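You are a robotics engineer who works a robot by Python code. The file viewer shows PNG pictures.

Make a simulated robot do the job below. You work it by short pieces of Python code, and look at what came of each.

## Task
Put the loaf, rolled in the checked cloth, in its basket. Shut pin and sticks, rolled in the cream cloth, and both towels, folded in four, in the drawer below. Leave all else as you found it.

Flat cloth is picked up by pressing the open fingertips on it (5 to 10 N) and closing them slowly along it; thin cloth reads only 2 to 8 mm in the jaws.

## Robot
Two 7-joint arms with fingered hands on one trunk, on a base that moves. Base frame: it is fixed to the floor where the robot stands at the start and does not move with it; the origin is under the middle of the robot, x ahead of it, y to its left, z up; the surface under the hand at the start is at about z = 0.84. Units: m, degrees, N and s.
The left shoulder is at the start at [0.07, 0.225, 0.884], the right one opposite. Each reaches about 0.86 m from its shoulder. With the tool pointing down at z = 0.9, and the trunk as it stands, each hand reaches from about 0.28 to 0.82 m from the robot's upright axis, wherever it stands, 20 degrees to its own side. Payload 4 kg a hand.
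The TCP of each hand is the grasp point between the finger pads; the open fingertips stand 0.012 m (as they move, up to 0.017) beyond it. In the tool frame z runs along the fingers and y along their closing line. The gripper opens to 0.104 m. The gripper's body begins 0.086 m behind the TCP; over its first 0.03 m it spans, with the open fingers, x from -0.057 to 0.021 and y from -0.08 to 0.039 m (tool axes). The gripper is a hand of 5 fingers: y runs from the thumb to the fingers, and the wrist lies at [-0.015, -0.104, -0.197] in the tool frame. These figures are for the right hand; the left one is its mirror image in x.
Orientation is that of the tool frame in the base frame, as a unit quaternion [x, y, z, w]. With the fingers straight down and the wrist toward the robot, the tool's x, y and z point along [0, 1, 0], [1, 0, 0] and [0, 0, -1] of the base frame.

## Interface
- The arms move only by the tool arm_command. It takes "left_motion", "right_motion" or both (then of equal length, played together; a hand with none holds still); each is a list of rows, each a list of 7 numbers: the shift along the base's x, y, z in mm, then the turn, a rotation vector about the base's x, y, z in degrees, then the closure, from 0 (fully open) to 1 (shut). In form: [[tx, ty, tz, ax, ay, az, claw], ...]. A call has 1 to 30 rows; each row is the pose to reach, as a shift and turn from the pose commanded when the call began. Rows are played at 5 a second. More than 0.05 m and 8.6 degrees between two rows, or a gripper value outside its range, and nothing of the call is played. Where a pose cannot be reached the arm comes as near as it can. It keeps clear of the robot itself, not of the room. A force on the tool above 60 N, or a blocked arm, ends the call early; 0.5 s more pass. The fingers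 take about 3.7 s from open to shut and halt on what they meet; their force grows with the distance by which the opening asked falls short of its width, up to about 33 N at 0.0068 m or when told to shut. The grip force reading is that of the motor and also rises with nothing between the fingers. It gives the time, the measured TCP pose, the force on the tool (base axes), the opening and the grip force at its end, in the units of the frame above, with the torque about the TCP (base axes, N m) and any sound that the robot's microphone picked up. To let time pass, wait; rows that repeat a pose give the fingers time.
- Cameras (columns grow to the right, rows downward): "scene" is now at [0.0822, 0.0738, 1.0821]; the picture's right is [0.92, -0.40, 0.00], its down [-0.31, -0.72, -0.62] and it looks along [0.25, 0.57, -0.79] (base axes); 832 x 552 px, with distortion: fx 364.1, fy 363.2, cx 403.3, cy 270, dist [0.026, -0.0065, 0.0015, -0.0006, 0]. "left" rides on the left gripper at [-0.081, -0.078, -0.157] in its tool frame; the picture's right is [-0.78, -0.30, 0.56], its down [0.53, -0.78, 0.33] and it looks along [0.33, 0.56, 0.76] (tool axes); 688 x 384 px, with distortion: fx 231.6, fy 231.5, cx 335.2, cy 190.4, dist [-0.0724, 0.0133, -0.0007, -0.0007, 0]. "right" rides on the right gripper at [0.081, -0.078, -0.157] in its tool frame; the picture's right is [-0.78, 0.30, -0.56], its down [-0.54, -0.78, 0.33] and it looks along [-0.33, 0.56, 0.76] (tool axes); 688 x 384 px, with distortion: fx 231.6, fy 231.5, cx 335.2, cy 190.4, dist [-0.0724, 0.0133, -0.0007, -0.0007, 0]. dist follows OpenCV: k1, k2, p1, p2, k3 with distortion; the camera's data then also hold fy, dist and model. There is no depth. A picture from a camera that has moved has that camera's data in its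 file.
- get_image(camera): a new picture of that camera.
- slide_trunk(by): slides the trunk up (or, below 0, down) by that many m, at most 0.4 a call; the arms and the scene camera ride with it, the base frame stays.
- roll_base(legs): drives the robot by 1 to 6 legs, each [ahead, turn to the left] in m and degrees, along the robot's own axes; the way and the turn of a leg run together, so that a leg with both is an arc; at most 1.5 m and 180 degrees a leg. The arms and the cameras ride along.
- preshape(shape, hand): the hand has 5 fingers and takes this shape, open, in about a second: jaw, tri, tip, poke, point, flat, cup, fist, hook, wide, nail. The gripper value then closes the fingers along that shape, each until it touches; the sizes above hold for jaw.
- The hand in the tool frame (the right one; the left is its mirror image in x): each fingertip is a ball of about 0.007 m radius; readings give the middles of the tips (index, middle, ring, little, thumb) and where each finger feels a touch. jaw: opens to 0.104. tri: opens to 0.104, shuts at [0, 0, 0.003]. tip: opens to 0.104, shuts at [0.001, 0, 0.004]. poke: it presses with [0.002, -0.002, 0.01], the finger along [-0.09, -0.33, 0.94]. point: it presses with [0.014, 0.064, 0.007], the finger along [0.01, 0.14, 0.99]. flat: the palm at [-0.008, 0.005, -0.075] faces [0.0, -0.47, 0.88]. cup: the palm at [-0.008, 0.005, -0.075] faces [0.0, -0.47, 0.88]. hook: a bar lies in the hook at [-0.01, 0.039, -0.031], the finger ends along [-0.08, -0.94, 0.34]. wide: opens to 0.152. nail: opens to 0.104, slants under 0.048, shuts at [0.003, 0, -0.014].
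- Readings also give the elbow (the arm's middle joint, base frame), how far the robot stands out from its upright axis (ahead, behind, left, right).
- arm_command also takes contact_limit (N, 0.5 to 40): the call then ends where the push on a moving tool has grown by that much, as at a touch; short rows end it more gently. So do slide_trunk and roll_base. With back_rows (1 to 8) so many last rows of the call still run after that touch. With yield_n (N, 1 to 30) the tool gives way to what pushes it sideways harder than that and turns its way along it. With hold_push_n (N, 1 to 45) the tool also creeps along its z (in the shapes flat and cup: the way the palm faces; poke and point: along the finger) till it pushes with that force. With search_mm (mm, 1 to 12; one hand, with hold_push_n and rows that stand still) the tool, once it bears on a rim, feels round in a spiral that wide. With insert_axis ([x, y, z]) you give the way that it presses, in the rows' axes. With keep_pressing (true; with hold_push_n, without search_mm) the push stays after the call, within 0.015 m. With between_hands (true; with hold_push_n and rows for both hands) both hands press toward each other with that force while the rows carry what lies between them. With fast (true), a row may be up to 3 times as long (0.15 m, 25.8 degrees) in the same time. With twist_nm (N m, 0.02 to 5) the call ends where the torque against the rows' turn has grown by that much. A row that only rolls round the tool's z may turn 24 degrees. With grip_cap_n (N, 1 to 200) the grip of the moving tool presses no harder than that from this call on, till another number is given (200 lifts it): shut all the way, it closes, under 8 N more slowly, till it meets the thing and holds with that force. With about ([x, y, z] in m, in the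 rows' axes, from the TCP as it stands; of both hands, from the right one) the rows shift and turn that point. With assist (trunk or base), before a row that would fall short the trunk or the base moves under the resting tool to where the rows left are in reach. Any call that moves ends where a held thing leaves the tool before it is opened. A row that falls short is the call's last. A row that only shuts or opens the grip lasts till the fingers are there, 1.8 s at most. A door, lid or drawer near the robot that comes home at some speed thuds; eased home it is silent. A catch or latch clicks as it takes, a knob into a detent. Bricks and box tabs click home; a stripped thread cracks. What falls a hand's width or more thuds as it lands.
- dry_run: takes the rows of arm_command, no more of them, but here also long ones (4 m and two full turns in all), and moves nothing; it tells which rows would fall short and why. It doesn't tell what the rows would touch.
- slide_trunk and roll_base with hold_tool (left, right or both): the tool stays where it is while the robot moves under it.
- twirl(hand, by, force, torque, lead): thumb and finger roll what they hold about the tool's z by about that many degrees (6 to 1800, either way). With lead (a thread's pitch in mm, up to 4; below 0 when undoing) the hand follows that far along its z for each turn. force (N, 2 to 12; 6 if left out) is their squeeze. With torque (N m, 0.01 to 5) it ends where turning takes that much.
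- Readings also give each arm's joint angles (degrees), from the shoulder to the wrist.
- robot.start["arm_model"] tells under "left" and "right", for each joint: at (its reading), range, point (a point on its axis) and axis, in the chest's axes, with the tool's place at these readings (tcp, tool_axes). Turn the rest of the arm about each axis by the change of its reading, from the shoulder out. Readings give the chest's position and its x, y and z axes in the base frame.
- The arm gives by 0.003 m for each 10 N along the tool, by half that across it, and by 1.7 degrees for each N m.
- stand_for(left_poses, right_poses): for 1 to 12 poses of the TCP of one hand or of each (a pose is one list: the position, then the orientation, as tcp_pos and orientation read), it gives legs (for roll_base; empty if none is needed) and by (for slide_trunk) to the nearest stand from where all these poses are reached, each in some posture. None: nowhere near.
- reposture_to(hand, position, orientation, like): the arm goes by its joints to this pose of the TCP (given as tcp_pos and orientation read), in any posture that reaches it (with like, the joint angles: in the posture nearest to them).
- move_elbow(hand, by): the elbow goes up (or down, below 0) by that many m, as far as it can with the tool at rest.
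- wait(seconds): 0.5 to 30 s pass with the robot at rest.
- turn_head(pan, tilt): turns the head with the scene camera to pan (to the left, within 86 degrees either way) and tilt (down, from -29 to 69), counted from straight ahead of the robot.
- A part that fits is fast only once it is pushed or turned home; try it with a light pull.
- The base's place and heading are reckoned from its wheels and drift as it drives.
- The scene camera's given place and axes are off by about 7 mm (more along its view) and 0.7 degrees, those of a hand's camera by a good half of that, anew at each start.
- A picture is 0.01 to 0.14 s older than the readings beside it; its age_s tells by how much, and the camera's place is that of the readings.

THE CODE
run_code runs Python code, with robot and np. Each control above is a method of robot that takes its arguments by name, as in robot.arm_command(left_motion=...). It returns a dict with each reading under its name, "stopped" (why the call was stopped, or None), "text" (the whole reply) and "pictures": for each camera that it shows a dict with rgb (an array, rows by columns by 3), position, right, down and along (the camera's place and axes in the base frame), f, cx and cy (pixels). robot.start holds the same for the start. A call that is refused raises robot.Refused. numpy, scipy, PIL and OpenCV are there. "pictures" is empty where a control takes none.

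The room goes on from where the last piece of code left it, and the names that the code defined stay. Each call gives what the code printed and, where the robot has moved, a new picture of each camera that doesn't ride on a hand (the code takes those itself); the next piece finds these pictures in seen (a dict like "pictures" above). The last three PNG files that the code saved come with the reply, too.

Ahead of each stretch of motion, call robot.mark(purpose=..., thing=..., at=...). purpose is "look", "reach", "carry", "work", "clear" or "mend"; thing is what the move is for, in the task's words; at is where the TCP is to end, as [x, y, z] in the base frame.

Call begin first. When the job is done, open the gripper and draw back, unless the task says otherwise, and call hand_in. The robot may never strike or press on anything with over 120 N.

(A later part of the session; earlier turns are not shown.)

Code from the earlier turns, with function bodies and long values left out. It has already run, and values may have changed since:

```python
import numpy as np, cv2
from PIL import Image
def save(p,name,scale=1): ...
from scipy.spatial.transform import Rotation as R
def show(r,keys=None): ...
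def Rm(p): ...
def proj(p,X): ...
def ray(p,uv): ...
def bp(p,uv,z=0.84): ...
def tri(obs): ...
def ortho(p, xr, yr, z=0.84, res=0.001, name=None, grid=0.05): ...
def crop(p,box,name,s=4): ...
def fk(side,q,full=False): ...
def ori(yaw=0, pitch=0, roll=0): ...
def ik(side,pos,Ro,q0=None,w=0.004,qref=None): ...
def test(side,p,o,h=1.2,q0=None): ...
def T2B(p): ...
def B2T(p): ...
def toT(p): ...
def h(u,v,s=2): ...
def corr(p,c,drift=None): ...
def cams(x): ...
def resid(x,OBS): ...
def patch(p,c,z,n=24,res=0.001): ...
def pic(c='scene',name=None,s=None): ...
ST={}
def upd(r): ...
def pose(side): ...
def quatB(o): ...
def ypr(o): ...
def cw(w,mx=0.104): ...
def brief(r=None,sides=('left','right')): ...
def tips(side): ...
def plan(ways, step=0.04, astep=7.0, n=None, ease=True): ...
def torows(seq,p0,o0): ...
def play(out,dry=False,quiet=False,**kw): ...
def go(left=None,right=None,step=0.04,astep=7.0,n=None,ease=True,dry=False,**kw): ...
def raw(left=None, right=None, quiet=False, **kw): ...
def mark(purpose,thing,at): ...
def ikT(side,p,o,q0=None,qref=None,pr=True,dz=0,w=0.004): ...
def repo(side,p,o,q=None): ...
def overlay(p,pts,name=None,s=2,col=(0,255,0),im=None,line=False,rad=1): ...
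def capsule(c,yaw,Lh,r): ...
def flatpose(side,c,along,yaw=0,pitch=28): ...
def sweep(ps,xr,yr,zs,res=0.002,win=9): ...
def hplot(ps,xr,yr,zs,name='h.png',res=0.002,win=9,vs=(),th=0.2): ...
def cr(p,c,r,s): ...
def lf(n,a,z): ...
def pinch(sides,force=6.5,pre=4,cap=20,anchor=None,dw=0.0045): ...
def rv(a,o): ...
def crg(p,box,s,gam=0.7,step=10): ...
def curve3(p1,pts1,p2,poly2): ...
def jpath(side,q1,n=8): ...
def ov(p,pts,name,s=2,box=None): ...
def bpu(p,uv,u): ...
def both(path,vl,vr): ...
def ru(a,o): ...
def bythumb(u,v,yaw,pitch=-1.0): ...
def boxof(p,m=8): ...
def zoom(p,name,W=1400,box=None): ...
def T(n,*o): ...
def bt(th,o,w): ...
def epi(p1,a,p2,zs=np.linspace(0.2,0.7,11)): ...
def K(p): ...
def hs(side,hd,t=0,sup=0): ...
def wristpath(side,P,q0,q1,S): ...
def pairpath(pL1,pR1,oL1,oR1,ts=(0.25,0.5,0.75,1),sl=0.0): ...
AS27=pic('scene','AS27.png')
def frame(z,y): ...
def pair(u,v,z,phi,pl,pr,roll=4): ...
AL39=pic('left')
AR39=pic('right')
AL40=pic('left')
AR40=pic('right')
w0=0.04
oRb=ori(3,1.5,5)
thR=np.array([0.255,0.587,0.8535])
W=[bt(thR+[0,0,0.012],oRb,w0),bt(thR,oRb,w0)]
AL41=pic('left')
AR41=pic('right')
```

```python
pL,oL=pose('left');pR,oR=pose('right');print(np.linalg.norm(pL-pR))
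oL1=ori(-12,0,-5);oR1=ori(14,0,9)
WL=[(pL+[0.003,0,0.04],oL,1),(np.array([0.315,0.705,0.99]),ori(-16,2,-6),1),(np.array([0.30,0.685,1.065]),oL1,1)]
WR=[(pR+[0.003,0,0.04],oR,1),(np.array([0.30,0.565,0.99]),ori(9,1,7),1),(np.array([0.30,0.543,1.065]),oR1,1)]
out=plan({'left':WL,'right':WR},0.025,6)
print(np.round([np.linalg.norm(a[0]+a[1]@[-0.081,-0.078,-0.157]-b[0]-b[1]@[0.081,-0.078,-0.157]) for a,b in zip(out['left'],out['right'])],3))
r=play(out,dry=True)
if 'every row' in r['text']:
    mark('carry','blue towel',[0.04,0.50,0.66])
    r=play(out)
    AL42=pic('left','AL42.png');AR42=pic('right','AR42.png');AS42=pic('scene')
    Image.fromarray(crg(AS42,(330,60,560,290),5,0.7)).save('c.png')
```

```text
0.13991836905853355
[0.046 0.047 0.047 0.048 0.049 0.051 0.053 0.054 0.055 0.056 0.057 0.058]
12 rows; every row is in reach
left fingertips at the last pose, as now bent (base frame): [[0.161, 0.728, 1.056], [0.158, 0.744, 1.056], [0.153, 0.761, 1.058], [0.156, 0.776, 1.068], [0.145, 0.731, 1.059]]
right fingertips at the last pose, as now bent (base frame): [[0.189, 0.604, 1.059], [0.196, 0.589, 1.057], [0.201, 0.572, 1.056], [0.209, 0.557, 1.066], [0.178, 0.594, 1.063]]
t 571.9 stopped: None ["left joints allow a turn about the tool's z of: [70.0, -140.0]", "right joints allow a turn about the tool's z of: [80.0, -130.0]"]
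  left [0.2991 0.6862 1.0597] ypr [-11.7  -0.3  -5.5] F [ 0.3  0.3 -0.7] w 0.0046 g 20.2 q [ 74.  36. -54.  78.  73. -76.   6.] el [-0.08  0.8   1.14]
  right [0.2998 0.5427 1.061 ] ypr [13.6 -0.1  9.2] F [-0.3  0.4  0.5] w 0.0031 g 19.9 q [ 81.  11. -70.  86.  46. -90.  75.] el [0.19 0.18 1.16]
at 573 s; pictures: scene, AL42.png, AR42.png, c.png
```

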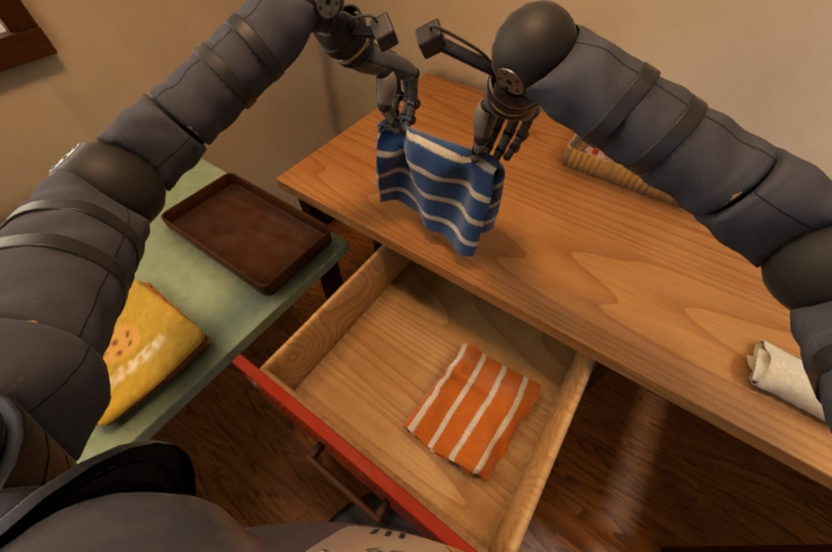

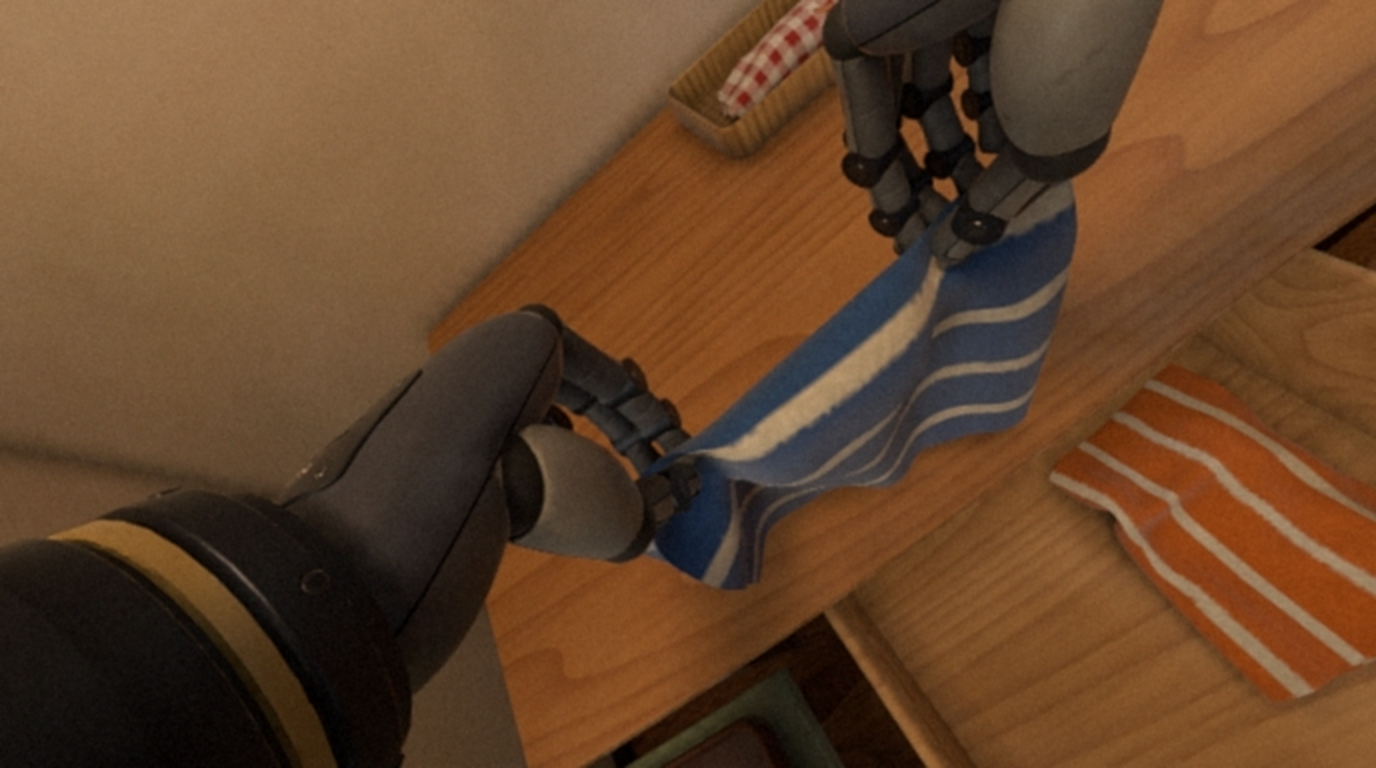

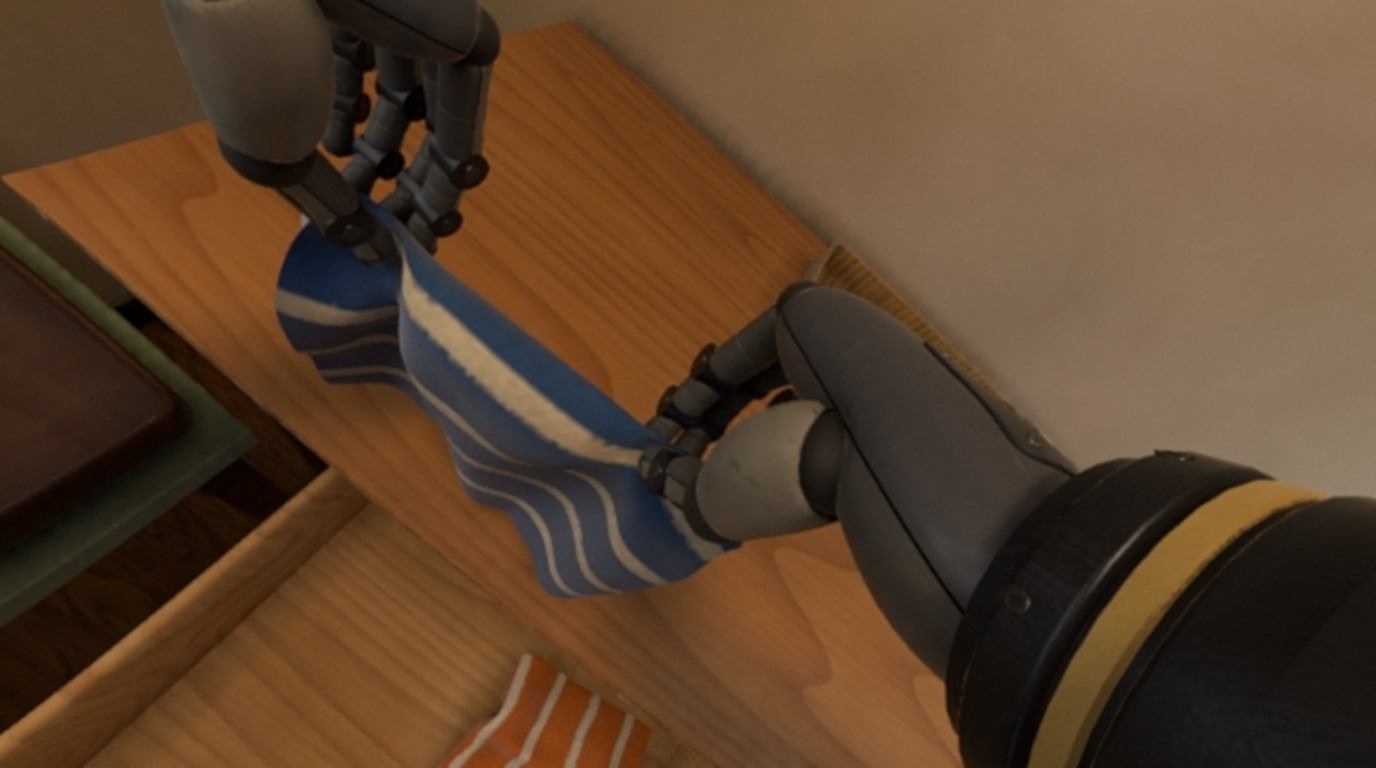

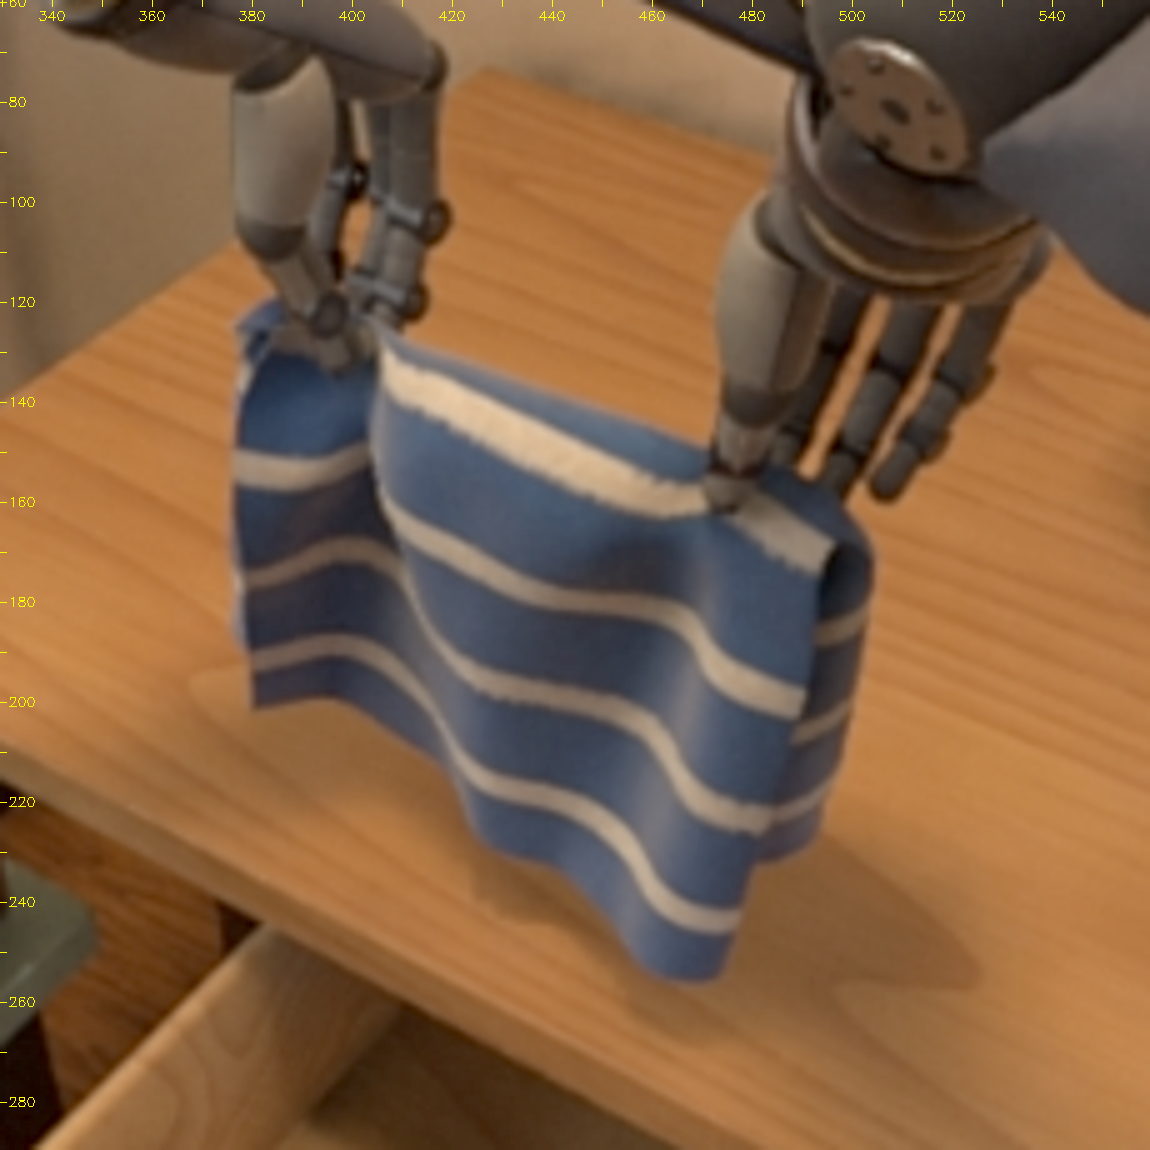

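```python
print(np.round(bp(AS42,[(404,428),(463,343),(540,382),(488,479)],0.628),3))
T('panel left inner top',(AS42,(242,354)),(AS27,h(206,644,1.5)))
print(np.round(bp(AS42,[(232,361),(242,354),(478,551)],0.805),3),np.round(bp(AS42,[(297,388),(262,369),(592,362)],0.618)[:1],3),np.round(bp(AS42,[(262,369),(592,362),(383,247)],0.765),3))
BOX={'counter':([0.240,-0.31,0.81],[0.9,1.02,0.84]),'panel':([-0.12,0.21,0.59],[-0.097,0.76,0.805]),'front':([-0.1,0.24,0.6],[-0.079,0.73,0.767]),'lwall':([-0.1,0.710,0.6],[0.45,0.728,0.767]),'rwall':([-0.1,0.232,0.6],[0.45,0.252,0.767]),'floor':([-0.1,0.24,0.59],[0.45,0.73,0.618]),'green':([-0.6,0.79,0.74],[0.235,1.4,0.80])}
def sph(side,p,o,w=0.005):
    m=1 if side=='right' else -1
    L={'wrist':([-0.015,-0.104,-0.197],0.045),'cuff':([-0.015,-0.072,-0.142],0.036),'palm':([-0.018,-0.018,-0.092],0.038),'cam':([0.085,-0.082,-0.165],0.03),'knI':([0.008,0.028,-0.062],0.015),'knL':([-0.045,0.028,-0.06],0.014),
       'pipI':([0.006,0.03+w/3,-0.028],0.011),'pipR':([-0.028,0.032+w/3,-0.028],0.011),'tipL':([-0.043,0.01+w/2,-0.013],0.008),'tipM':([-0.011,0.007+w/2,0.004],0.007),'th':([0,-0.007-w/2,0.003],0.007),'thb':([0,-0.036-w/3,-0.05],0.018)}
    return {k:(p+o@(np.array(c)*[m,1,1]),r_) for k,(c,r_) in L.items()}
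def clear(out,box=None,lim=0.02):
    box=box or BOX;best={}
    for i in range(len(next(iter(out.values())))):
        S={s:sph(s,out[s][i][0],out[s][i][1],0.104*(1-out[s][i][2])) for s in out}
        for s in S:
            for k,(c,r_) in S[s].items():
                for b,(lo,hi) in box.items():
                    d=np.linalg.norm(np.maximum(0,np.maximum(np.array(lo)-c,c-np.array(hi))))-r_
                    if d<best.get((s,b),(9,))[0]: best[(s,b)]=(round(float(d),3),k,i)
        if len(S)==2:
            for k,(c,r_) in S['left'].items():
                for k2,(c2,r2) in S['right'].items():
                    d=np.linalg.norm(c-c2)-r_-r2
                    if d<best.get('hands',(9,))[0]: best['hands']=(round(float(d),3),k,k2,i)
    print({k:v for k,v in best.items() if v[0]<lim})
def pr2(u,v,z,psi,L,Rr,d=0.0715):
    e=np.array([-np.sin(np.radians(psi)),np.cos(np.radians(psi)),0]);c=np.array([u,v,z]);Rz=R.from_euler('z',psi,degrees=True).as_matrix()
    return (c+d*e,Rz@ori(*L),1),(c-d*e,Rz@ori(*Rr),1)
P=[pr2(0.21,0.63,1.06,30,(-16,0,-6),(9,0,6)),pr2(0.125,0.65,1.0,65,(-20,0,-8),(4,0,2)),pr2(0.10,0.665,0.92,88,(-22,0,-9),(0,0,0)),pr2(0.10,0.68,0.83,90,(-22,0,-9),(0,0,0)),
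   pr2(0.10,0.665,0.795,90,(-22,0,-9),(0,0,0)),pr2(0.10,0.61,0.735,90,(-22,2,-9),(0,4,0)),pr2(0.10,0.55,0.68,90,(-22,5,-8),(0,8,0)),pr2(0.10,0.505,0.657,90,(-22,6,-8),(0,10,0))]
out=plan({'left':[a for a,b in P],'right':[b for a,b in P]},0.03,6)
clear(out);r=play(out,dry=True)
q=np.array(ST['left_joint angles']);q2=np.array(ST['right_joint angles'])
for a,b in P: q=ikT('left',a[0],a[1],q,qref=q)
for a,b in P: q2=ikT('right',b[0],b[1],q2,qref=q2)
```

```text
[[-0.     0.477  0.628]
 [ 0.229  0.469  0.628]
 [ 0.241  0.289  0.628]
 [ 0.015  0.3    0.628]]
panel left inner top [-0.1095  0.6693  0.9314] [0.0022 0.0022]
[[-0.112  0.757  0.805]
 [-0.094  0.753  0.805]
 [-0.104  0.291  0.805]] [[-0.06   0.715  0.618]] [[-0.089  0.726  0.765]
 [ 0.259  0.239  0.765]
 [ 0.269  0.719  0.765]]
{('left', 'panel'): (0.008, 'wrist', 29), ('left', 'front'): (0.013, 'cuff', 29), ('right', 'counter'): (0.009, 'wrist', 29), 'hands': (-0.02, 'cam', 'cam', 21)}
30 rows; left hand would fall short: row 14 (row 14: joint 4 at its end (1 is at the shoulder); short by 0.01 m and 2.0 degrees; another posture of the arm reaches the last pose; with assist the robot looks for a place from which the rows are in reach)
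left fingertips at the last pose, as now bent (base frame): [[-0.07, 0.51, 0.655], [-0.086, 0.51, 0.654], [-0.103, 0.506, 0.655], [-0.119, 0.512, 0.664], [-0.076, 0.495, 0.656]]
right fingertips at the last pose, as now bent (base frame): [[0.057, 0.54, 0.654], [0.071, 0.541, 0.656], [0.089, 0.539, 0.658], [0.104, 0.542, 0.67], [0.063, 0.526, 0.656]]
left [0.174 0.692 1.06 ] [ 65.  55. -49. 115.  62. -84.  47.] err 0.000 0.0 elbow [-0.18  0.85  1.13]
left [0.06 0.68 1.  ] [ 52.  65. -50. 141.  46. -99.  91.] err 0.000 0.0 elbow [-0.25  0.86  1.12]
left [0.029 0.667 0.92 ] [  41.   57.  -60.  142.   26. -112.  115.] err 0.004 0.6 elbow [-0.23  0.84  1.06]
left [0.029 0.68  0.83 ] [ 31.  58. -67. 133.  13. -99. 119.] err 0.000 0.0 elbow [-0.26  0.83  1.04]
left [0.029 0.665 0.795] [ 29.  54. -71. 129.   8. -97. 121.] err 0.000 0.0 elbow [-0.26  0.82  1.02]
left [0.029 0.61  0.735] [  25.   42.  -78.  120.   -4. -100.  126.] err 0.000 0.0 elbow [-0.23  0.77  0.97]
left [0.029 0.55  0.68 ] [  22.   29.  -83.  107.  -12. -103.  130.] err 0.000 0.0 elbow [-0.21  0.71  0.93]
left [0.029 0.505 0.657] [  20.   21.  -86.   99.  -15. -104.  132.] err 0.000 0.0 elbow [-0.2   0.67  0.91]
right [0.246 0.568 1.06 ] [ 81.  11. -69.  90.  53. -83.  55.] err 0.000 0.0 elbow [0.19 0.18 1.16]
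right [0.19 0.62 1.  ] [ 76.   5. -73.  85.  60. -70.  28.] err 0.000 0.0 elbow [0.18 0.21 1.13]
right [0.171 0.663 0.92 ] [ 70.  -3. -76.  70.  66. -59.   0.] err 0.000 0.0 elbow [0.15 0.25 1.09]
right [0.172 0.68  0.83 ] [ 63.  -9. -79.  56.  66. -50. -11.] err 0.000 0.0 elbow [0.12 0.27 1.06]
right [0.172 0.665 0.795] [ 59.  -7. -80.  56.  65. -47. -13.] err 0.000 0.0 elbow [0.12 0.26 1.04]
right [0.172 0.61  0.735] [ 52.   4. -82.  64.  63. -38. -16.] err 0.000 0.0 elbow [0.12 0.2  1.  ]
right [0.172 0.55  0.68 ] [ 45.  13. -82.  67.  68. -28. -26.] err 0.000 0.0 elbow [0.11 0.14 0.97]
right [0.172 0.505 0.657] [ 41.  19. -82.  70.  75. -24. -36.] err 0.000 0.0 elbow [0.1  0.1  0.96]
at 573 s; pictures: scene
```

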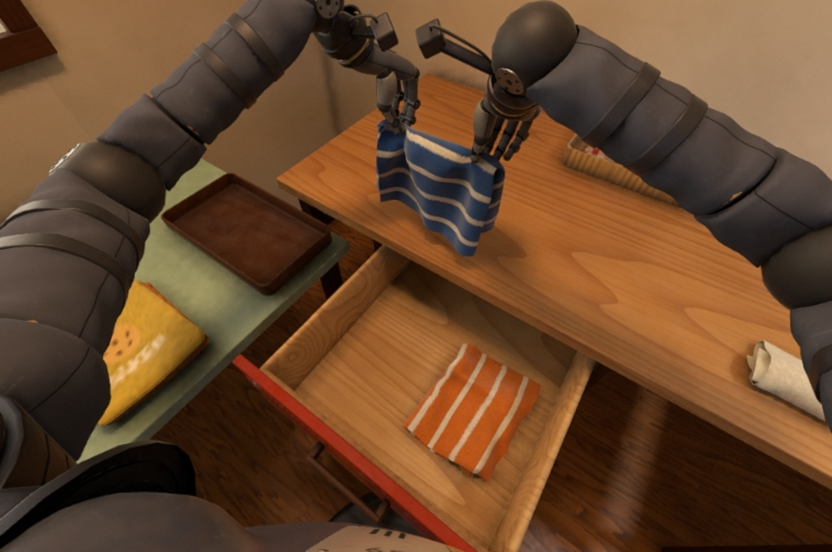

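```python
Lh=(-14,-8,-4);Rh=(0,18,0)
P=[pr2(0.23,0.625,1.065,25,(-13,-4,-5),(9,8,6)),pr2(0.145,0.64,1.03,58,Lh,(3,15,2)),pr2(0.11,0.655,0.94,82,Lh,Rh),pr2(0.10,0.672,0.87,90,Lh,Rh),pr2(0.099,0.676,0.83,90,Lh,Rh)]
P2=[pr2(0.099,0.662,0.797,90,Lh,Rh),pr2(0.099,0.607,0.738,90,Lh,Rh),pr2(0.099,0.548,0.683,90,(-14,-5,-4),(0,21,0)),pr2(0.099,0.505,0.655,90,(-14,-3,-4),(0,23,0))]
out=plan({'left':[a for a,b in P+P2],'right':[b for a,b in P+P2]},0.03,6)
clear(out,lim=0.03);r=play(out,dry=True)
print(np.round([np.linalg.norm(a[0]-b[0]) for a,b in zip(out['left'],out['right'])],3))
```

```text
{('left', 'lwall'): (0.027, 'pipR', 22), ('left', 'floor'): (0.025, 'tipM', 30), ('right', 'counter'): (0.01, 'wrist', 28), ('right', 'floor'): (0.025, 'th', 30), 'hands': (-0.009, 'cam', 'cam', 3)}
31 rows; every row is in reach
left fingertips at the last pose, as now bent (base frame): [[-0.072, 0.51, 0.651], [-0.089, 0.508, 0.651], [-0.105, 0.503, 0.654], [-0.12, 0.508, 0.664], [-0.076, 0.495, 0.655]]
right fingertips at the last pose, as now bent (base frame): [[0.055, 0.54, 0.655], [0.07, 0.54, 0.656], [0.089, 0.539, 0.657], [0.104, 0.539, 0.669], [0.061, 0.527, 0.653]]
[0.143 0.143 0.143 0.143 0.143 0.143 0.143 0.143 0.143 0.143 0.143 0.143 0.142 0.142 0.143 0.143 0.143 0.143 0.143 0.143 0.143 0.143 0.143 0.143
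 0.143 0.143 0.143 0.143 0.143 0.143 0.143]
at 573 s; pictures: scene
```

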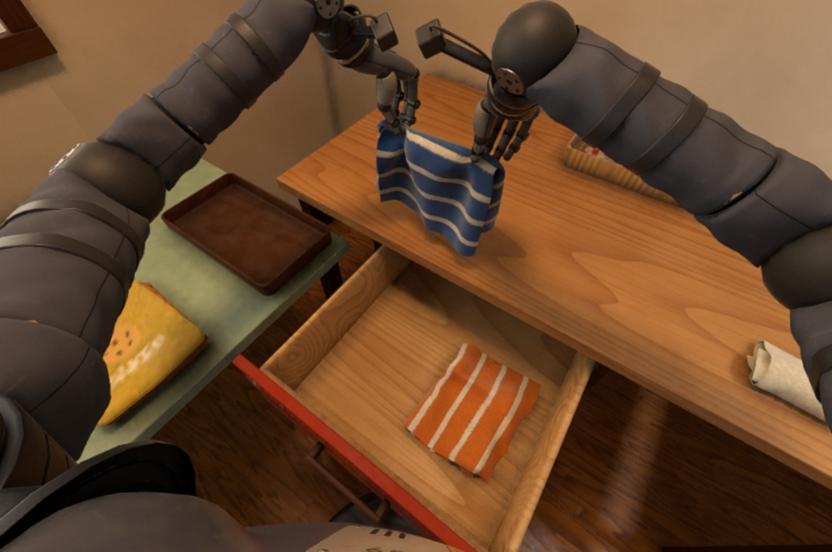

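```python
import inspect
print(P);print(P2)
p=pic('scene','s.png')
print(pose('left'),pose('right'))
```

```text
[((array([0.1998, 0.6898, 1.065 ]), array([[-0.2071,  0.977 , -0.0502],
       [ 0.9744,  0.2015, -0.0995],
       [-0.0872, -0.0695, -0.9938]]), 1), (array([0.2602, 0.5602, 1.065 ]), array([[-0.5561,  0.8291,  0.0575],
       [ 0.8245,  0.5417,  0.1636],
       [ 0.1045,  0.1384, -0.9848]]), 1)), ((array([0.0844, 0.6779, 1.03  ]), array([[-0.693 ,  0.7191, -0.0521],
       [ 0.7176,  0.6809, -0.1464],
       [-0.0698, -0.1388, -0.9879]]), 1), (array([0.2056, 0.6021, 1.03  ]), array([[-0.8741,  0.4762,  0.096 ],
       [ 0.4845,  0.8404,  0.2427],
       [ 0.0349,  0.2587, -0.9653]]), 1)), ((array([0.0392, 0.665 , 0.94  ]), array([[-0.9249,  0.38  ,  0.0119],
       [ 0.3737,  0.9145, -0.1549],
       [-0.0698, -0.1388, -0.9879]]), 1), (array([0.1808, 0.645 , 0.94  ]), array([[-0.9903,  0.1324,  0.043 ],
       [ 0.1392,  0.9418,  0.306 ],
       [ 0.    ,  0.309 , -0.9511]]), 1)), ((array([0.0285, 0.672 , 0.87  ]), array([[-0.9679,  0.249 ,  0.0334],
       [ 0.2413,  0.9585, -0.1518],
       [-0.0698, -0.1388, -0.9879]]), 1), (array([0.1715, 0.672 , 0.87  ]), array([[-1.    ,  0.    ,  0.    ],
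       [ 0.    ,  0.9511,  0.309 ],
       [ 0.    ,  0.309 , -0.9511]]), 1)), ((array([0.0275, 0.676 , 0.83  ]), array([[-0.9679,  0.249 ,  0.0334],
       [ 0.2413,  0.9585, -0.1518],
       [-0.0698, -0.1388, -0.9879]]), 1), (array([0.1705, 0.676 , 0.83  ]), array([[-1.    ,  0.    ,  0.    ],
       [ 0.    ,  0.9511,  0.309 ],
       [ 0.    ,  0.309 , -0.9511]]), 1))]
[((array([0.0275, 0.662 , 0.797 ]), array([[-0.9679,  0.249 ,  0.0334],
       [ 0.2413,  0.9585, -0.1518],
       [-0.0698, -0.1388, -0.9879]]), 1), (array([0.1705, 0.662 , 0.797 ]), array([[-1.    ,  0.    ,  0.    ],
       [ 0.    ,  0.9511,  0.309 ],
       [ 0.    ,  0.309 , -0.9511]]), 1)), ((array([0.0275, 0.607 , 0.738 ]), array([[-0.9679,  0.249 ,  0.0334],
       [ 0.2413,  0.9585, -0.1518],
       [-0.0698, -0.1388, -0.9879]]), 1), (array([0.1705, 0.607 , 0.738 ]), array([[-1.    ,  0.    ,  0.    ],
       [ 0.    ,  0.9511,  0.309 ],
       [ 0.    ,  0.309 , -0.9511]]), 1)), ((array([0.0275, 0.548 , 0.683 ]), array([[-0.9679,  0.2469,  0.0463],
       [ 0.2413,  0.9651, -0.1014],
       [-0.0698, -0.0869, -0.9938]]), 1), (array([0.1705, 0.548 , 0.683 ]), array([[-1.    ,  0.    ,  0.    ],
       [ 0.    ,  0.9336,  0.3584],
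       [ 0.    ,  0.3584, -0.9336]]), 1)), ((array([0.0275, 0.505 , 0.655 ]), array([[-0.9679,  0.2451,  0.0549],
       [ 0.2413,  0.9681, -0.0676],
       [-0.0698, -0.0522, -0.9962]]), 1), (array([0.1705, 0.505 , 0.655 ]), array([[-1.    ,  0.    ,  0.    ],
       [ 0.    ,  0.9205,  0.3907],
       [ 0.    ,  0.3907, -0.9205]]), 1))]
(array([0.2991, 0.6862, 1.0597]), array([[ 0.2025,  0.9789, -0.0253],
       [ 0.9746, -0.204 , -0.0928],
       [-0.096 , -0.0059, -0.9954]])) (array([0.2998, 0.5427, 1.061 ]), array([[-0.2318,  0.972 , -0.0388],
       [ 0.9596,  0.235 ,  0.1546],
       [ 0.1594, -0.0014, -0.9872]]))
at 573 s; pictures: s.png
```

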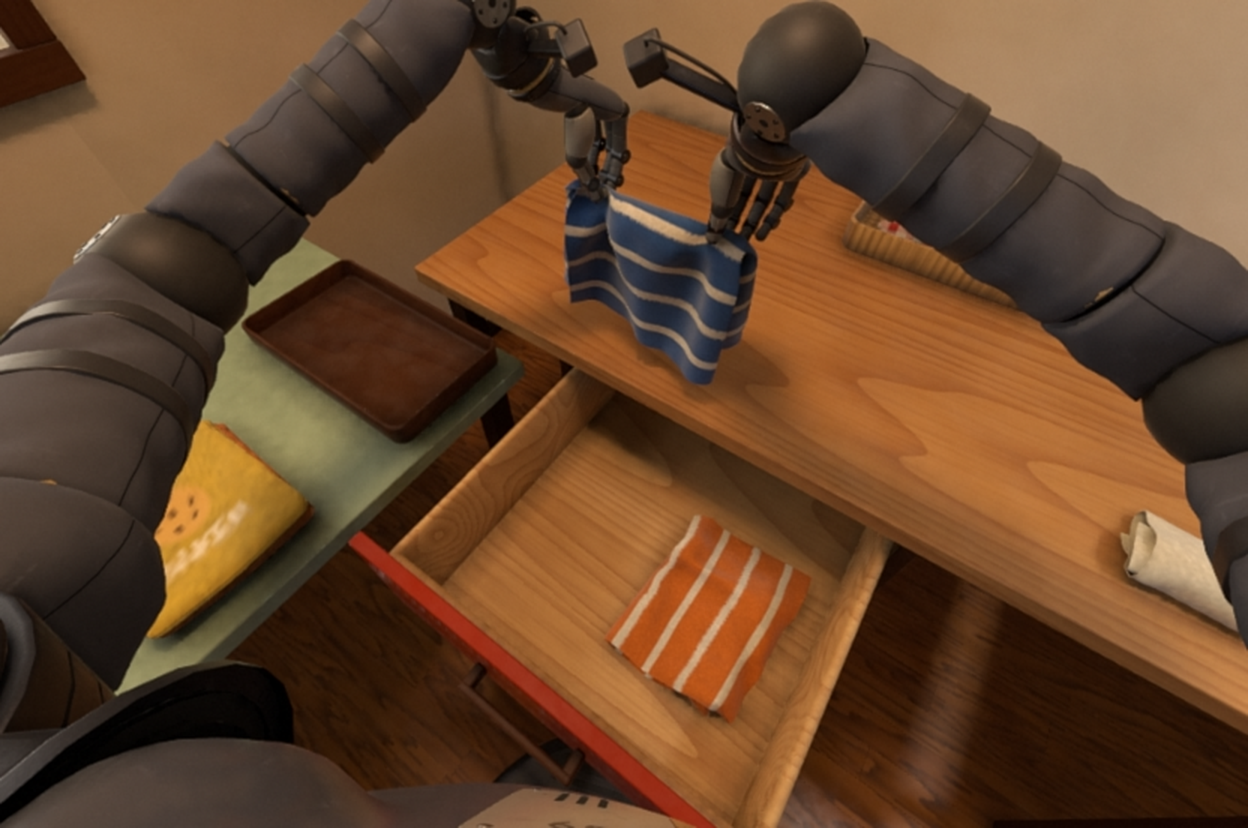

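```python
def camd(out):
    d=[]
    for a,b in zip(out['left'],out['right']):
        cl=a[0]+a[1]@np.array([-0.081,-0.078,-0.157]);cr=b[0]+b[1]@np.array([0.081,-0.078,-0.157])
        d.append(np.linalg.norm(cl-cr))
    return np.round(d,3)
out=plan({'left':[a for a,b in P],'right':[b for a,b in P]},0.03,6)
print(camd(out))
cur={'left':[(*pose('left'),1)],'right':[(*pose('right'),1)]};print(camd(cur))
Pn=list(P)
Pn[0]=pr2(0.23,0.625,1.065,25,(-15,-4,-7),(12,8,9))
Pn[1]=pr2(0.145,0.64,1.03,58,(-15,-8,-6),(5,15,4))
out=plan({'left':[a for a,b in Pn],'right':[b for a,b in Pn]},0.03,6)
print(camd(out));clear(out);play(out,dry=True)
```

```text
[0.059 0.057 0.055 0.054 0.054 0.056 0.057 0.058 0.06  0.061 0.064 0.066 0.066 0.066 0.068 0.07  0.068 0.068 0.07  0.07  0.07 ]
[0.06]
[0.061 0.063 0.066 0.069 0.072 0.074 0.073 0.073 0.072 0.072 0.072 0.073 0.072 0.07  0.069 0.069 0.07  0.068 0.068 0.07  0.07  0.07 ]
{('right', 'counter'): (0.019, 'tipL', 21), 'hands': (-0.003, 'cam', 'cam', 0)}
22 rows; every row is in reach
left fingertips at the last pose, as now bent (base frame): [[-0.108, 0.677, 0.825], [-0.124, 0.675, 0.825], [-0.14, 0.67, 0.829], [-0.156, 0.676, 0.838], [-0.112, 0.662, 0.83]]
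right fingertips at the last pose, as now bent (base frame): [[0.02, 0.707, 0.829], [0.034, 0.708, 0.83], [0.053, 0.706, 0.832], [0.068, 0.707, 0.844], [0.026, 0.694, 0.828]]
at 573 s; pictures: scene
```

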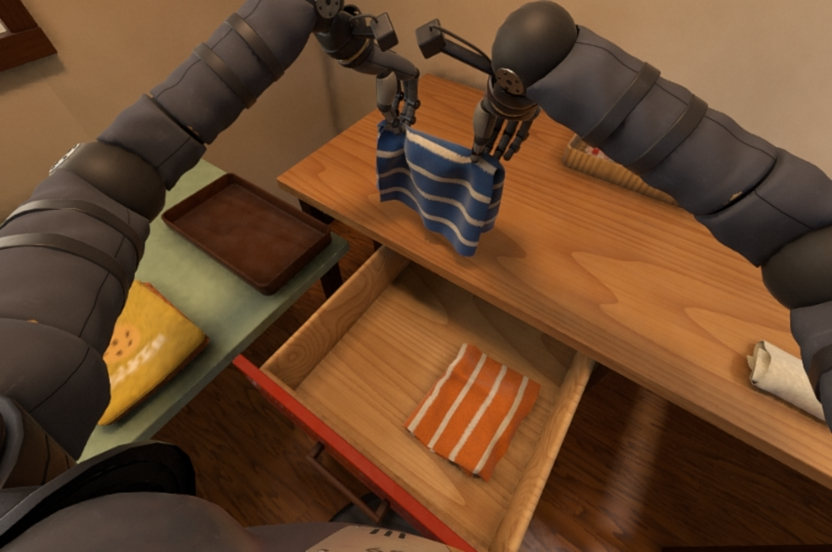

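```python
mark('carry','blue towel, folded in four, into the drawer',[0.0275,0.505,0.655])
r=play(out)
p=pic('scene','s.png');pl=pic('left','l.png');pr_=pic('right','r.png')
```

```text
t 577.9 stopped: None ["left joints allow a turn about the tool's z of: [80.0, -50.0]", "right joints allow a turn about the tool's z of: [0.0, 0.0]"]
  left [0.0281 0.676  0.83  ] ypr [75.7 -7.8 -3.7] F [ 1.2  1.7 -0.4] w 0.0043 g 19.8 q [  44.   57.  -74.  129.   31. -101.  125.] el [-0.23  0.84  1.06]
  right [0.1694 0.6762 0.8292] ypr [90.3 17.8  0. ] F [-1.5 -0.5  0.8] w 0.0029 g 20.4 q [ 63.   2. -90.  68.  73. -24.  -9.] el [0.15 0.22 1.05]
at 579 s; pictures: scene, s.png, l.png, r.png
```

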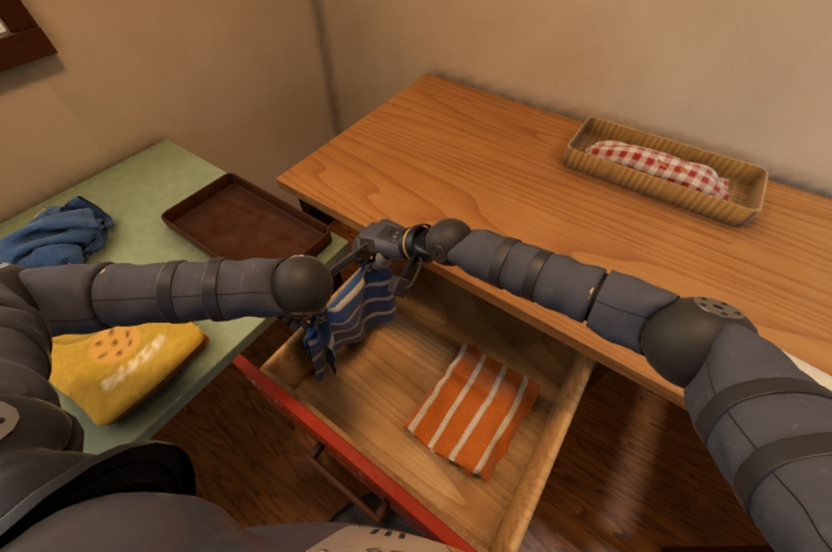

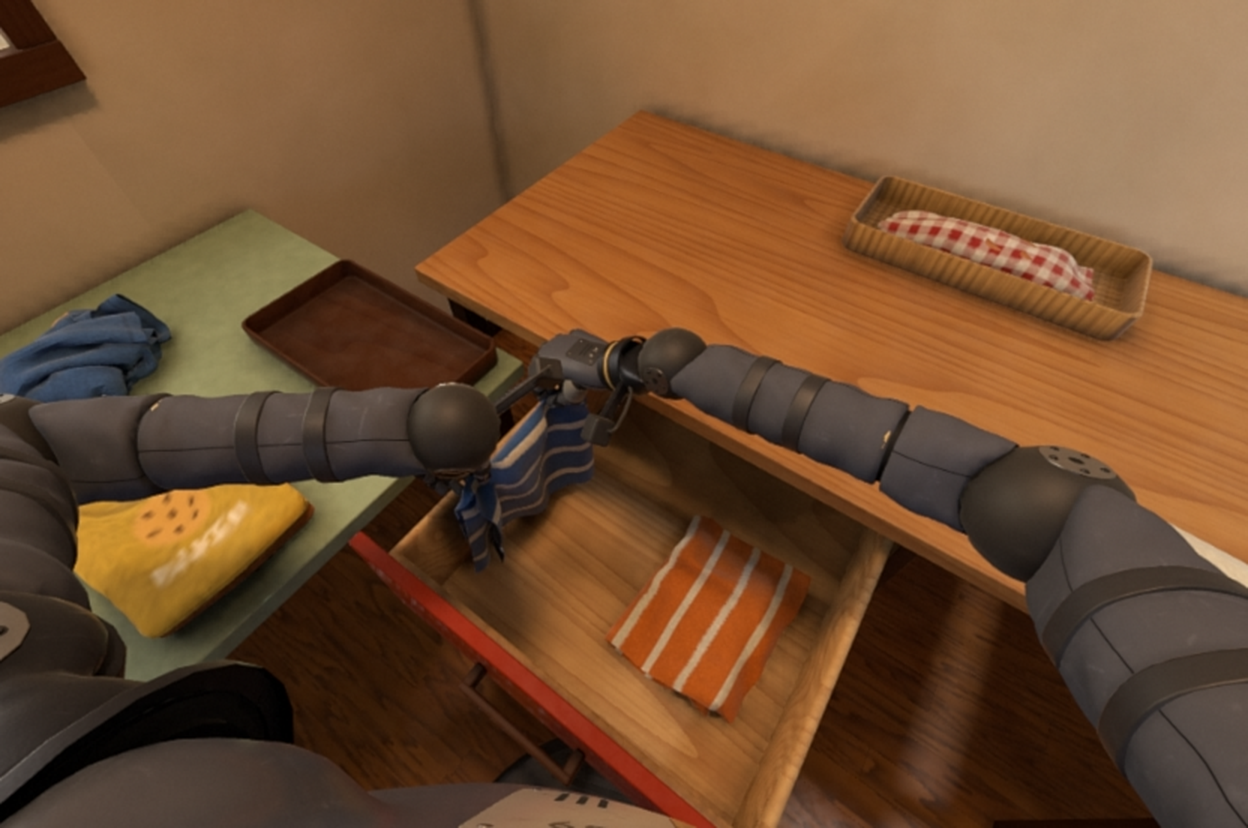

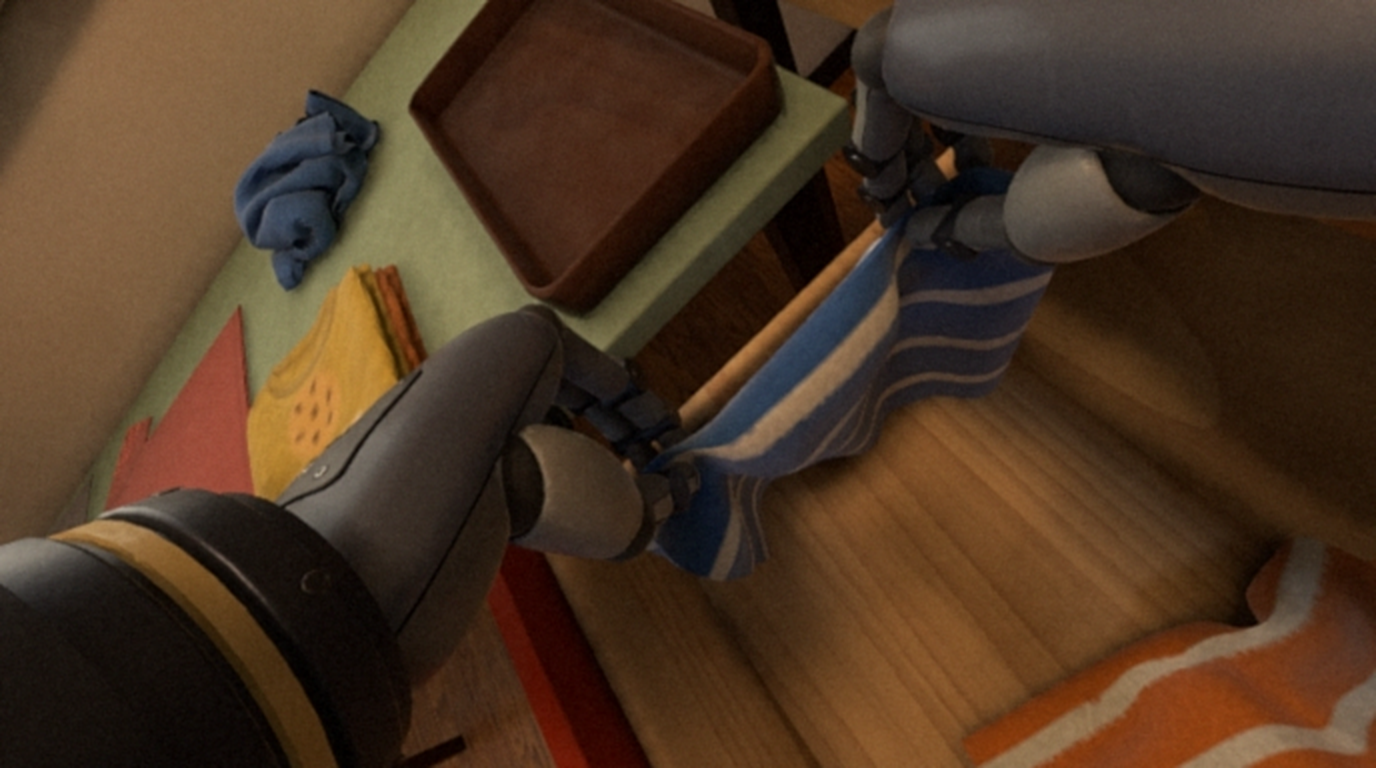

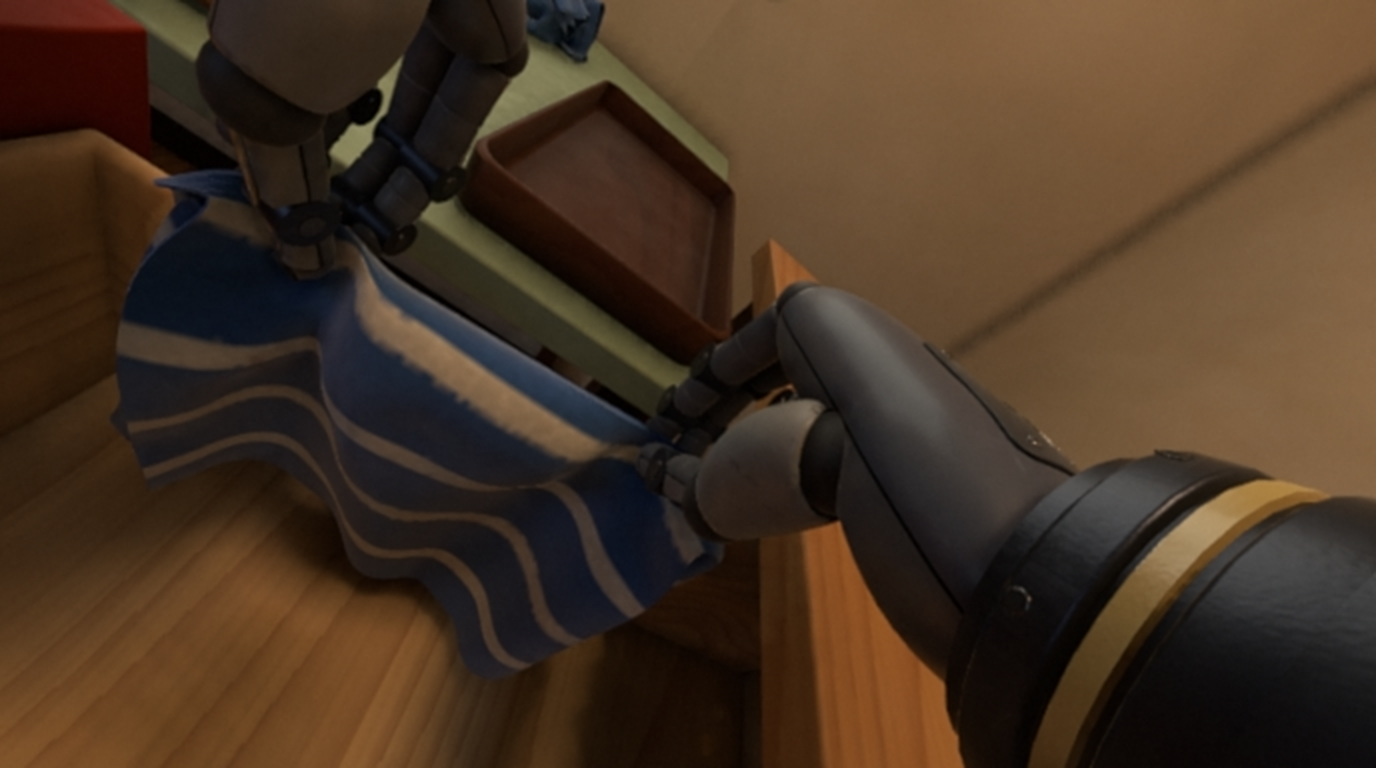

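```python
T('far',(pr_,h(490,678)),(pl,h(995,395)),(p,h(593,478,1.5)))
T('near',(pr_,h(150,488)),(p,h(480,570,1.5)))
T('near2',(pr_,h(150,488)),(pl,h(767,560)))
T('mid',(pr_,h(375,578)),(p,h(535,515,1.5)))
T('mid2',(pr_,h(375,578)),(pl,h(850,455)))
from PIL import Image
crg(p,(270,230,430,400),6,0.7)
```

```text
far [0.1806 0.6256 0.6579] [0.0039 0.0032 0.0012]
near [-0.0207  0.6701  0.6297] [0.0109 0.0109]
near2 [-0.0049  0.6431  0.6765] [0.0025 0.0025]
mid [0.1055 0.684  0.582 ] [0.0051 0.0051]
mid2 [0.0933 0.6597 0.6462] [0.0106 0.0106]
at 579 s; pictures: none, as the robot has not moved
```

```python
Lh=(-14,-8,-4);Rh=(0,18,0)
P2=[pr2(0.099,0.678,0.803,90,Lh,Rh),pr2(0.099,0.652,0.783,90,Lh,Rh),pr2(0.099,0.595,0.738,90,Lh,Rh),pr2(0.099,0.537,0.685,90,(-14,-5,-4),(0,21,0)),pr2(0.099,0.497,0.657,90,(-14,-3,-4),(0,23,0))]
out=plan({'left':[a for a,b in P2],'right':[b for a,b in P2]},0.018,6)
print(camd(out));clear(out);r=play(out,dry=True)
if 'every row' in r['text']:
    r=play(out)
    p=pic('scene','s.png');pl=pic('left','l.png');pr_=pic('right','r.png')
```

```text
[0.07  0.07  0.07  0.07  0.07  0.07  0.07  0.07  0.07  0.07  0.071 0.071 0.071 0.071 0.072 0.072 0.072 0.072]
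{('right', 'counter'): (0.01, 'wrist', 15), 'hands': (0.013, 'cam', 'cam', 0)}
18 rows; every row is in reach
left fingertips at the last pose, as now bent (base frame): [[-0.071, 0.502, 0.653], [-0.087, 0.5, 0.653], [-0.104, 0.495, 0.656], [-0.119, 0.5, 0.666], [-0.076, 0.488, 0.656]]
right fingertips at the last pose, as now bent (base frame): [[0.058, 0.533, 0.658], [0.073, 0.532, 0.659], [0.091, 0.531, 0.66], [0.106, 0.53, 0.671], [0.063, 0.52, 0.656]]
t 583.2 stopped: None ["left joints allow a turn about the tool's z of: [360.0, -40.0]", "right joints allow a turn about the tool's z of: [10.0, -140.0]"]
  left [0.028  0.4974 0.6577] ypr [76.2 -3.3 -3.8] F [ 1.8  2.3 -0.5] w 0.0043 g 20.2 q [  30.   21.  -90.  100.    7. -104.  142.] el [-0.16  0.68  0.93]
  right [0.1701 0.4956 0.6574] ypr [89.8 22.6  0.1] F [-3.2  0.6  0.3] w 0.0029 g 20.0 q [ 32.  22. -72.  68. 109. -20. -78.] el [0.07 0.07 0.94]
at 583 s; pictures: scene, s.png, l.png, r.png
```

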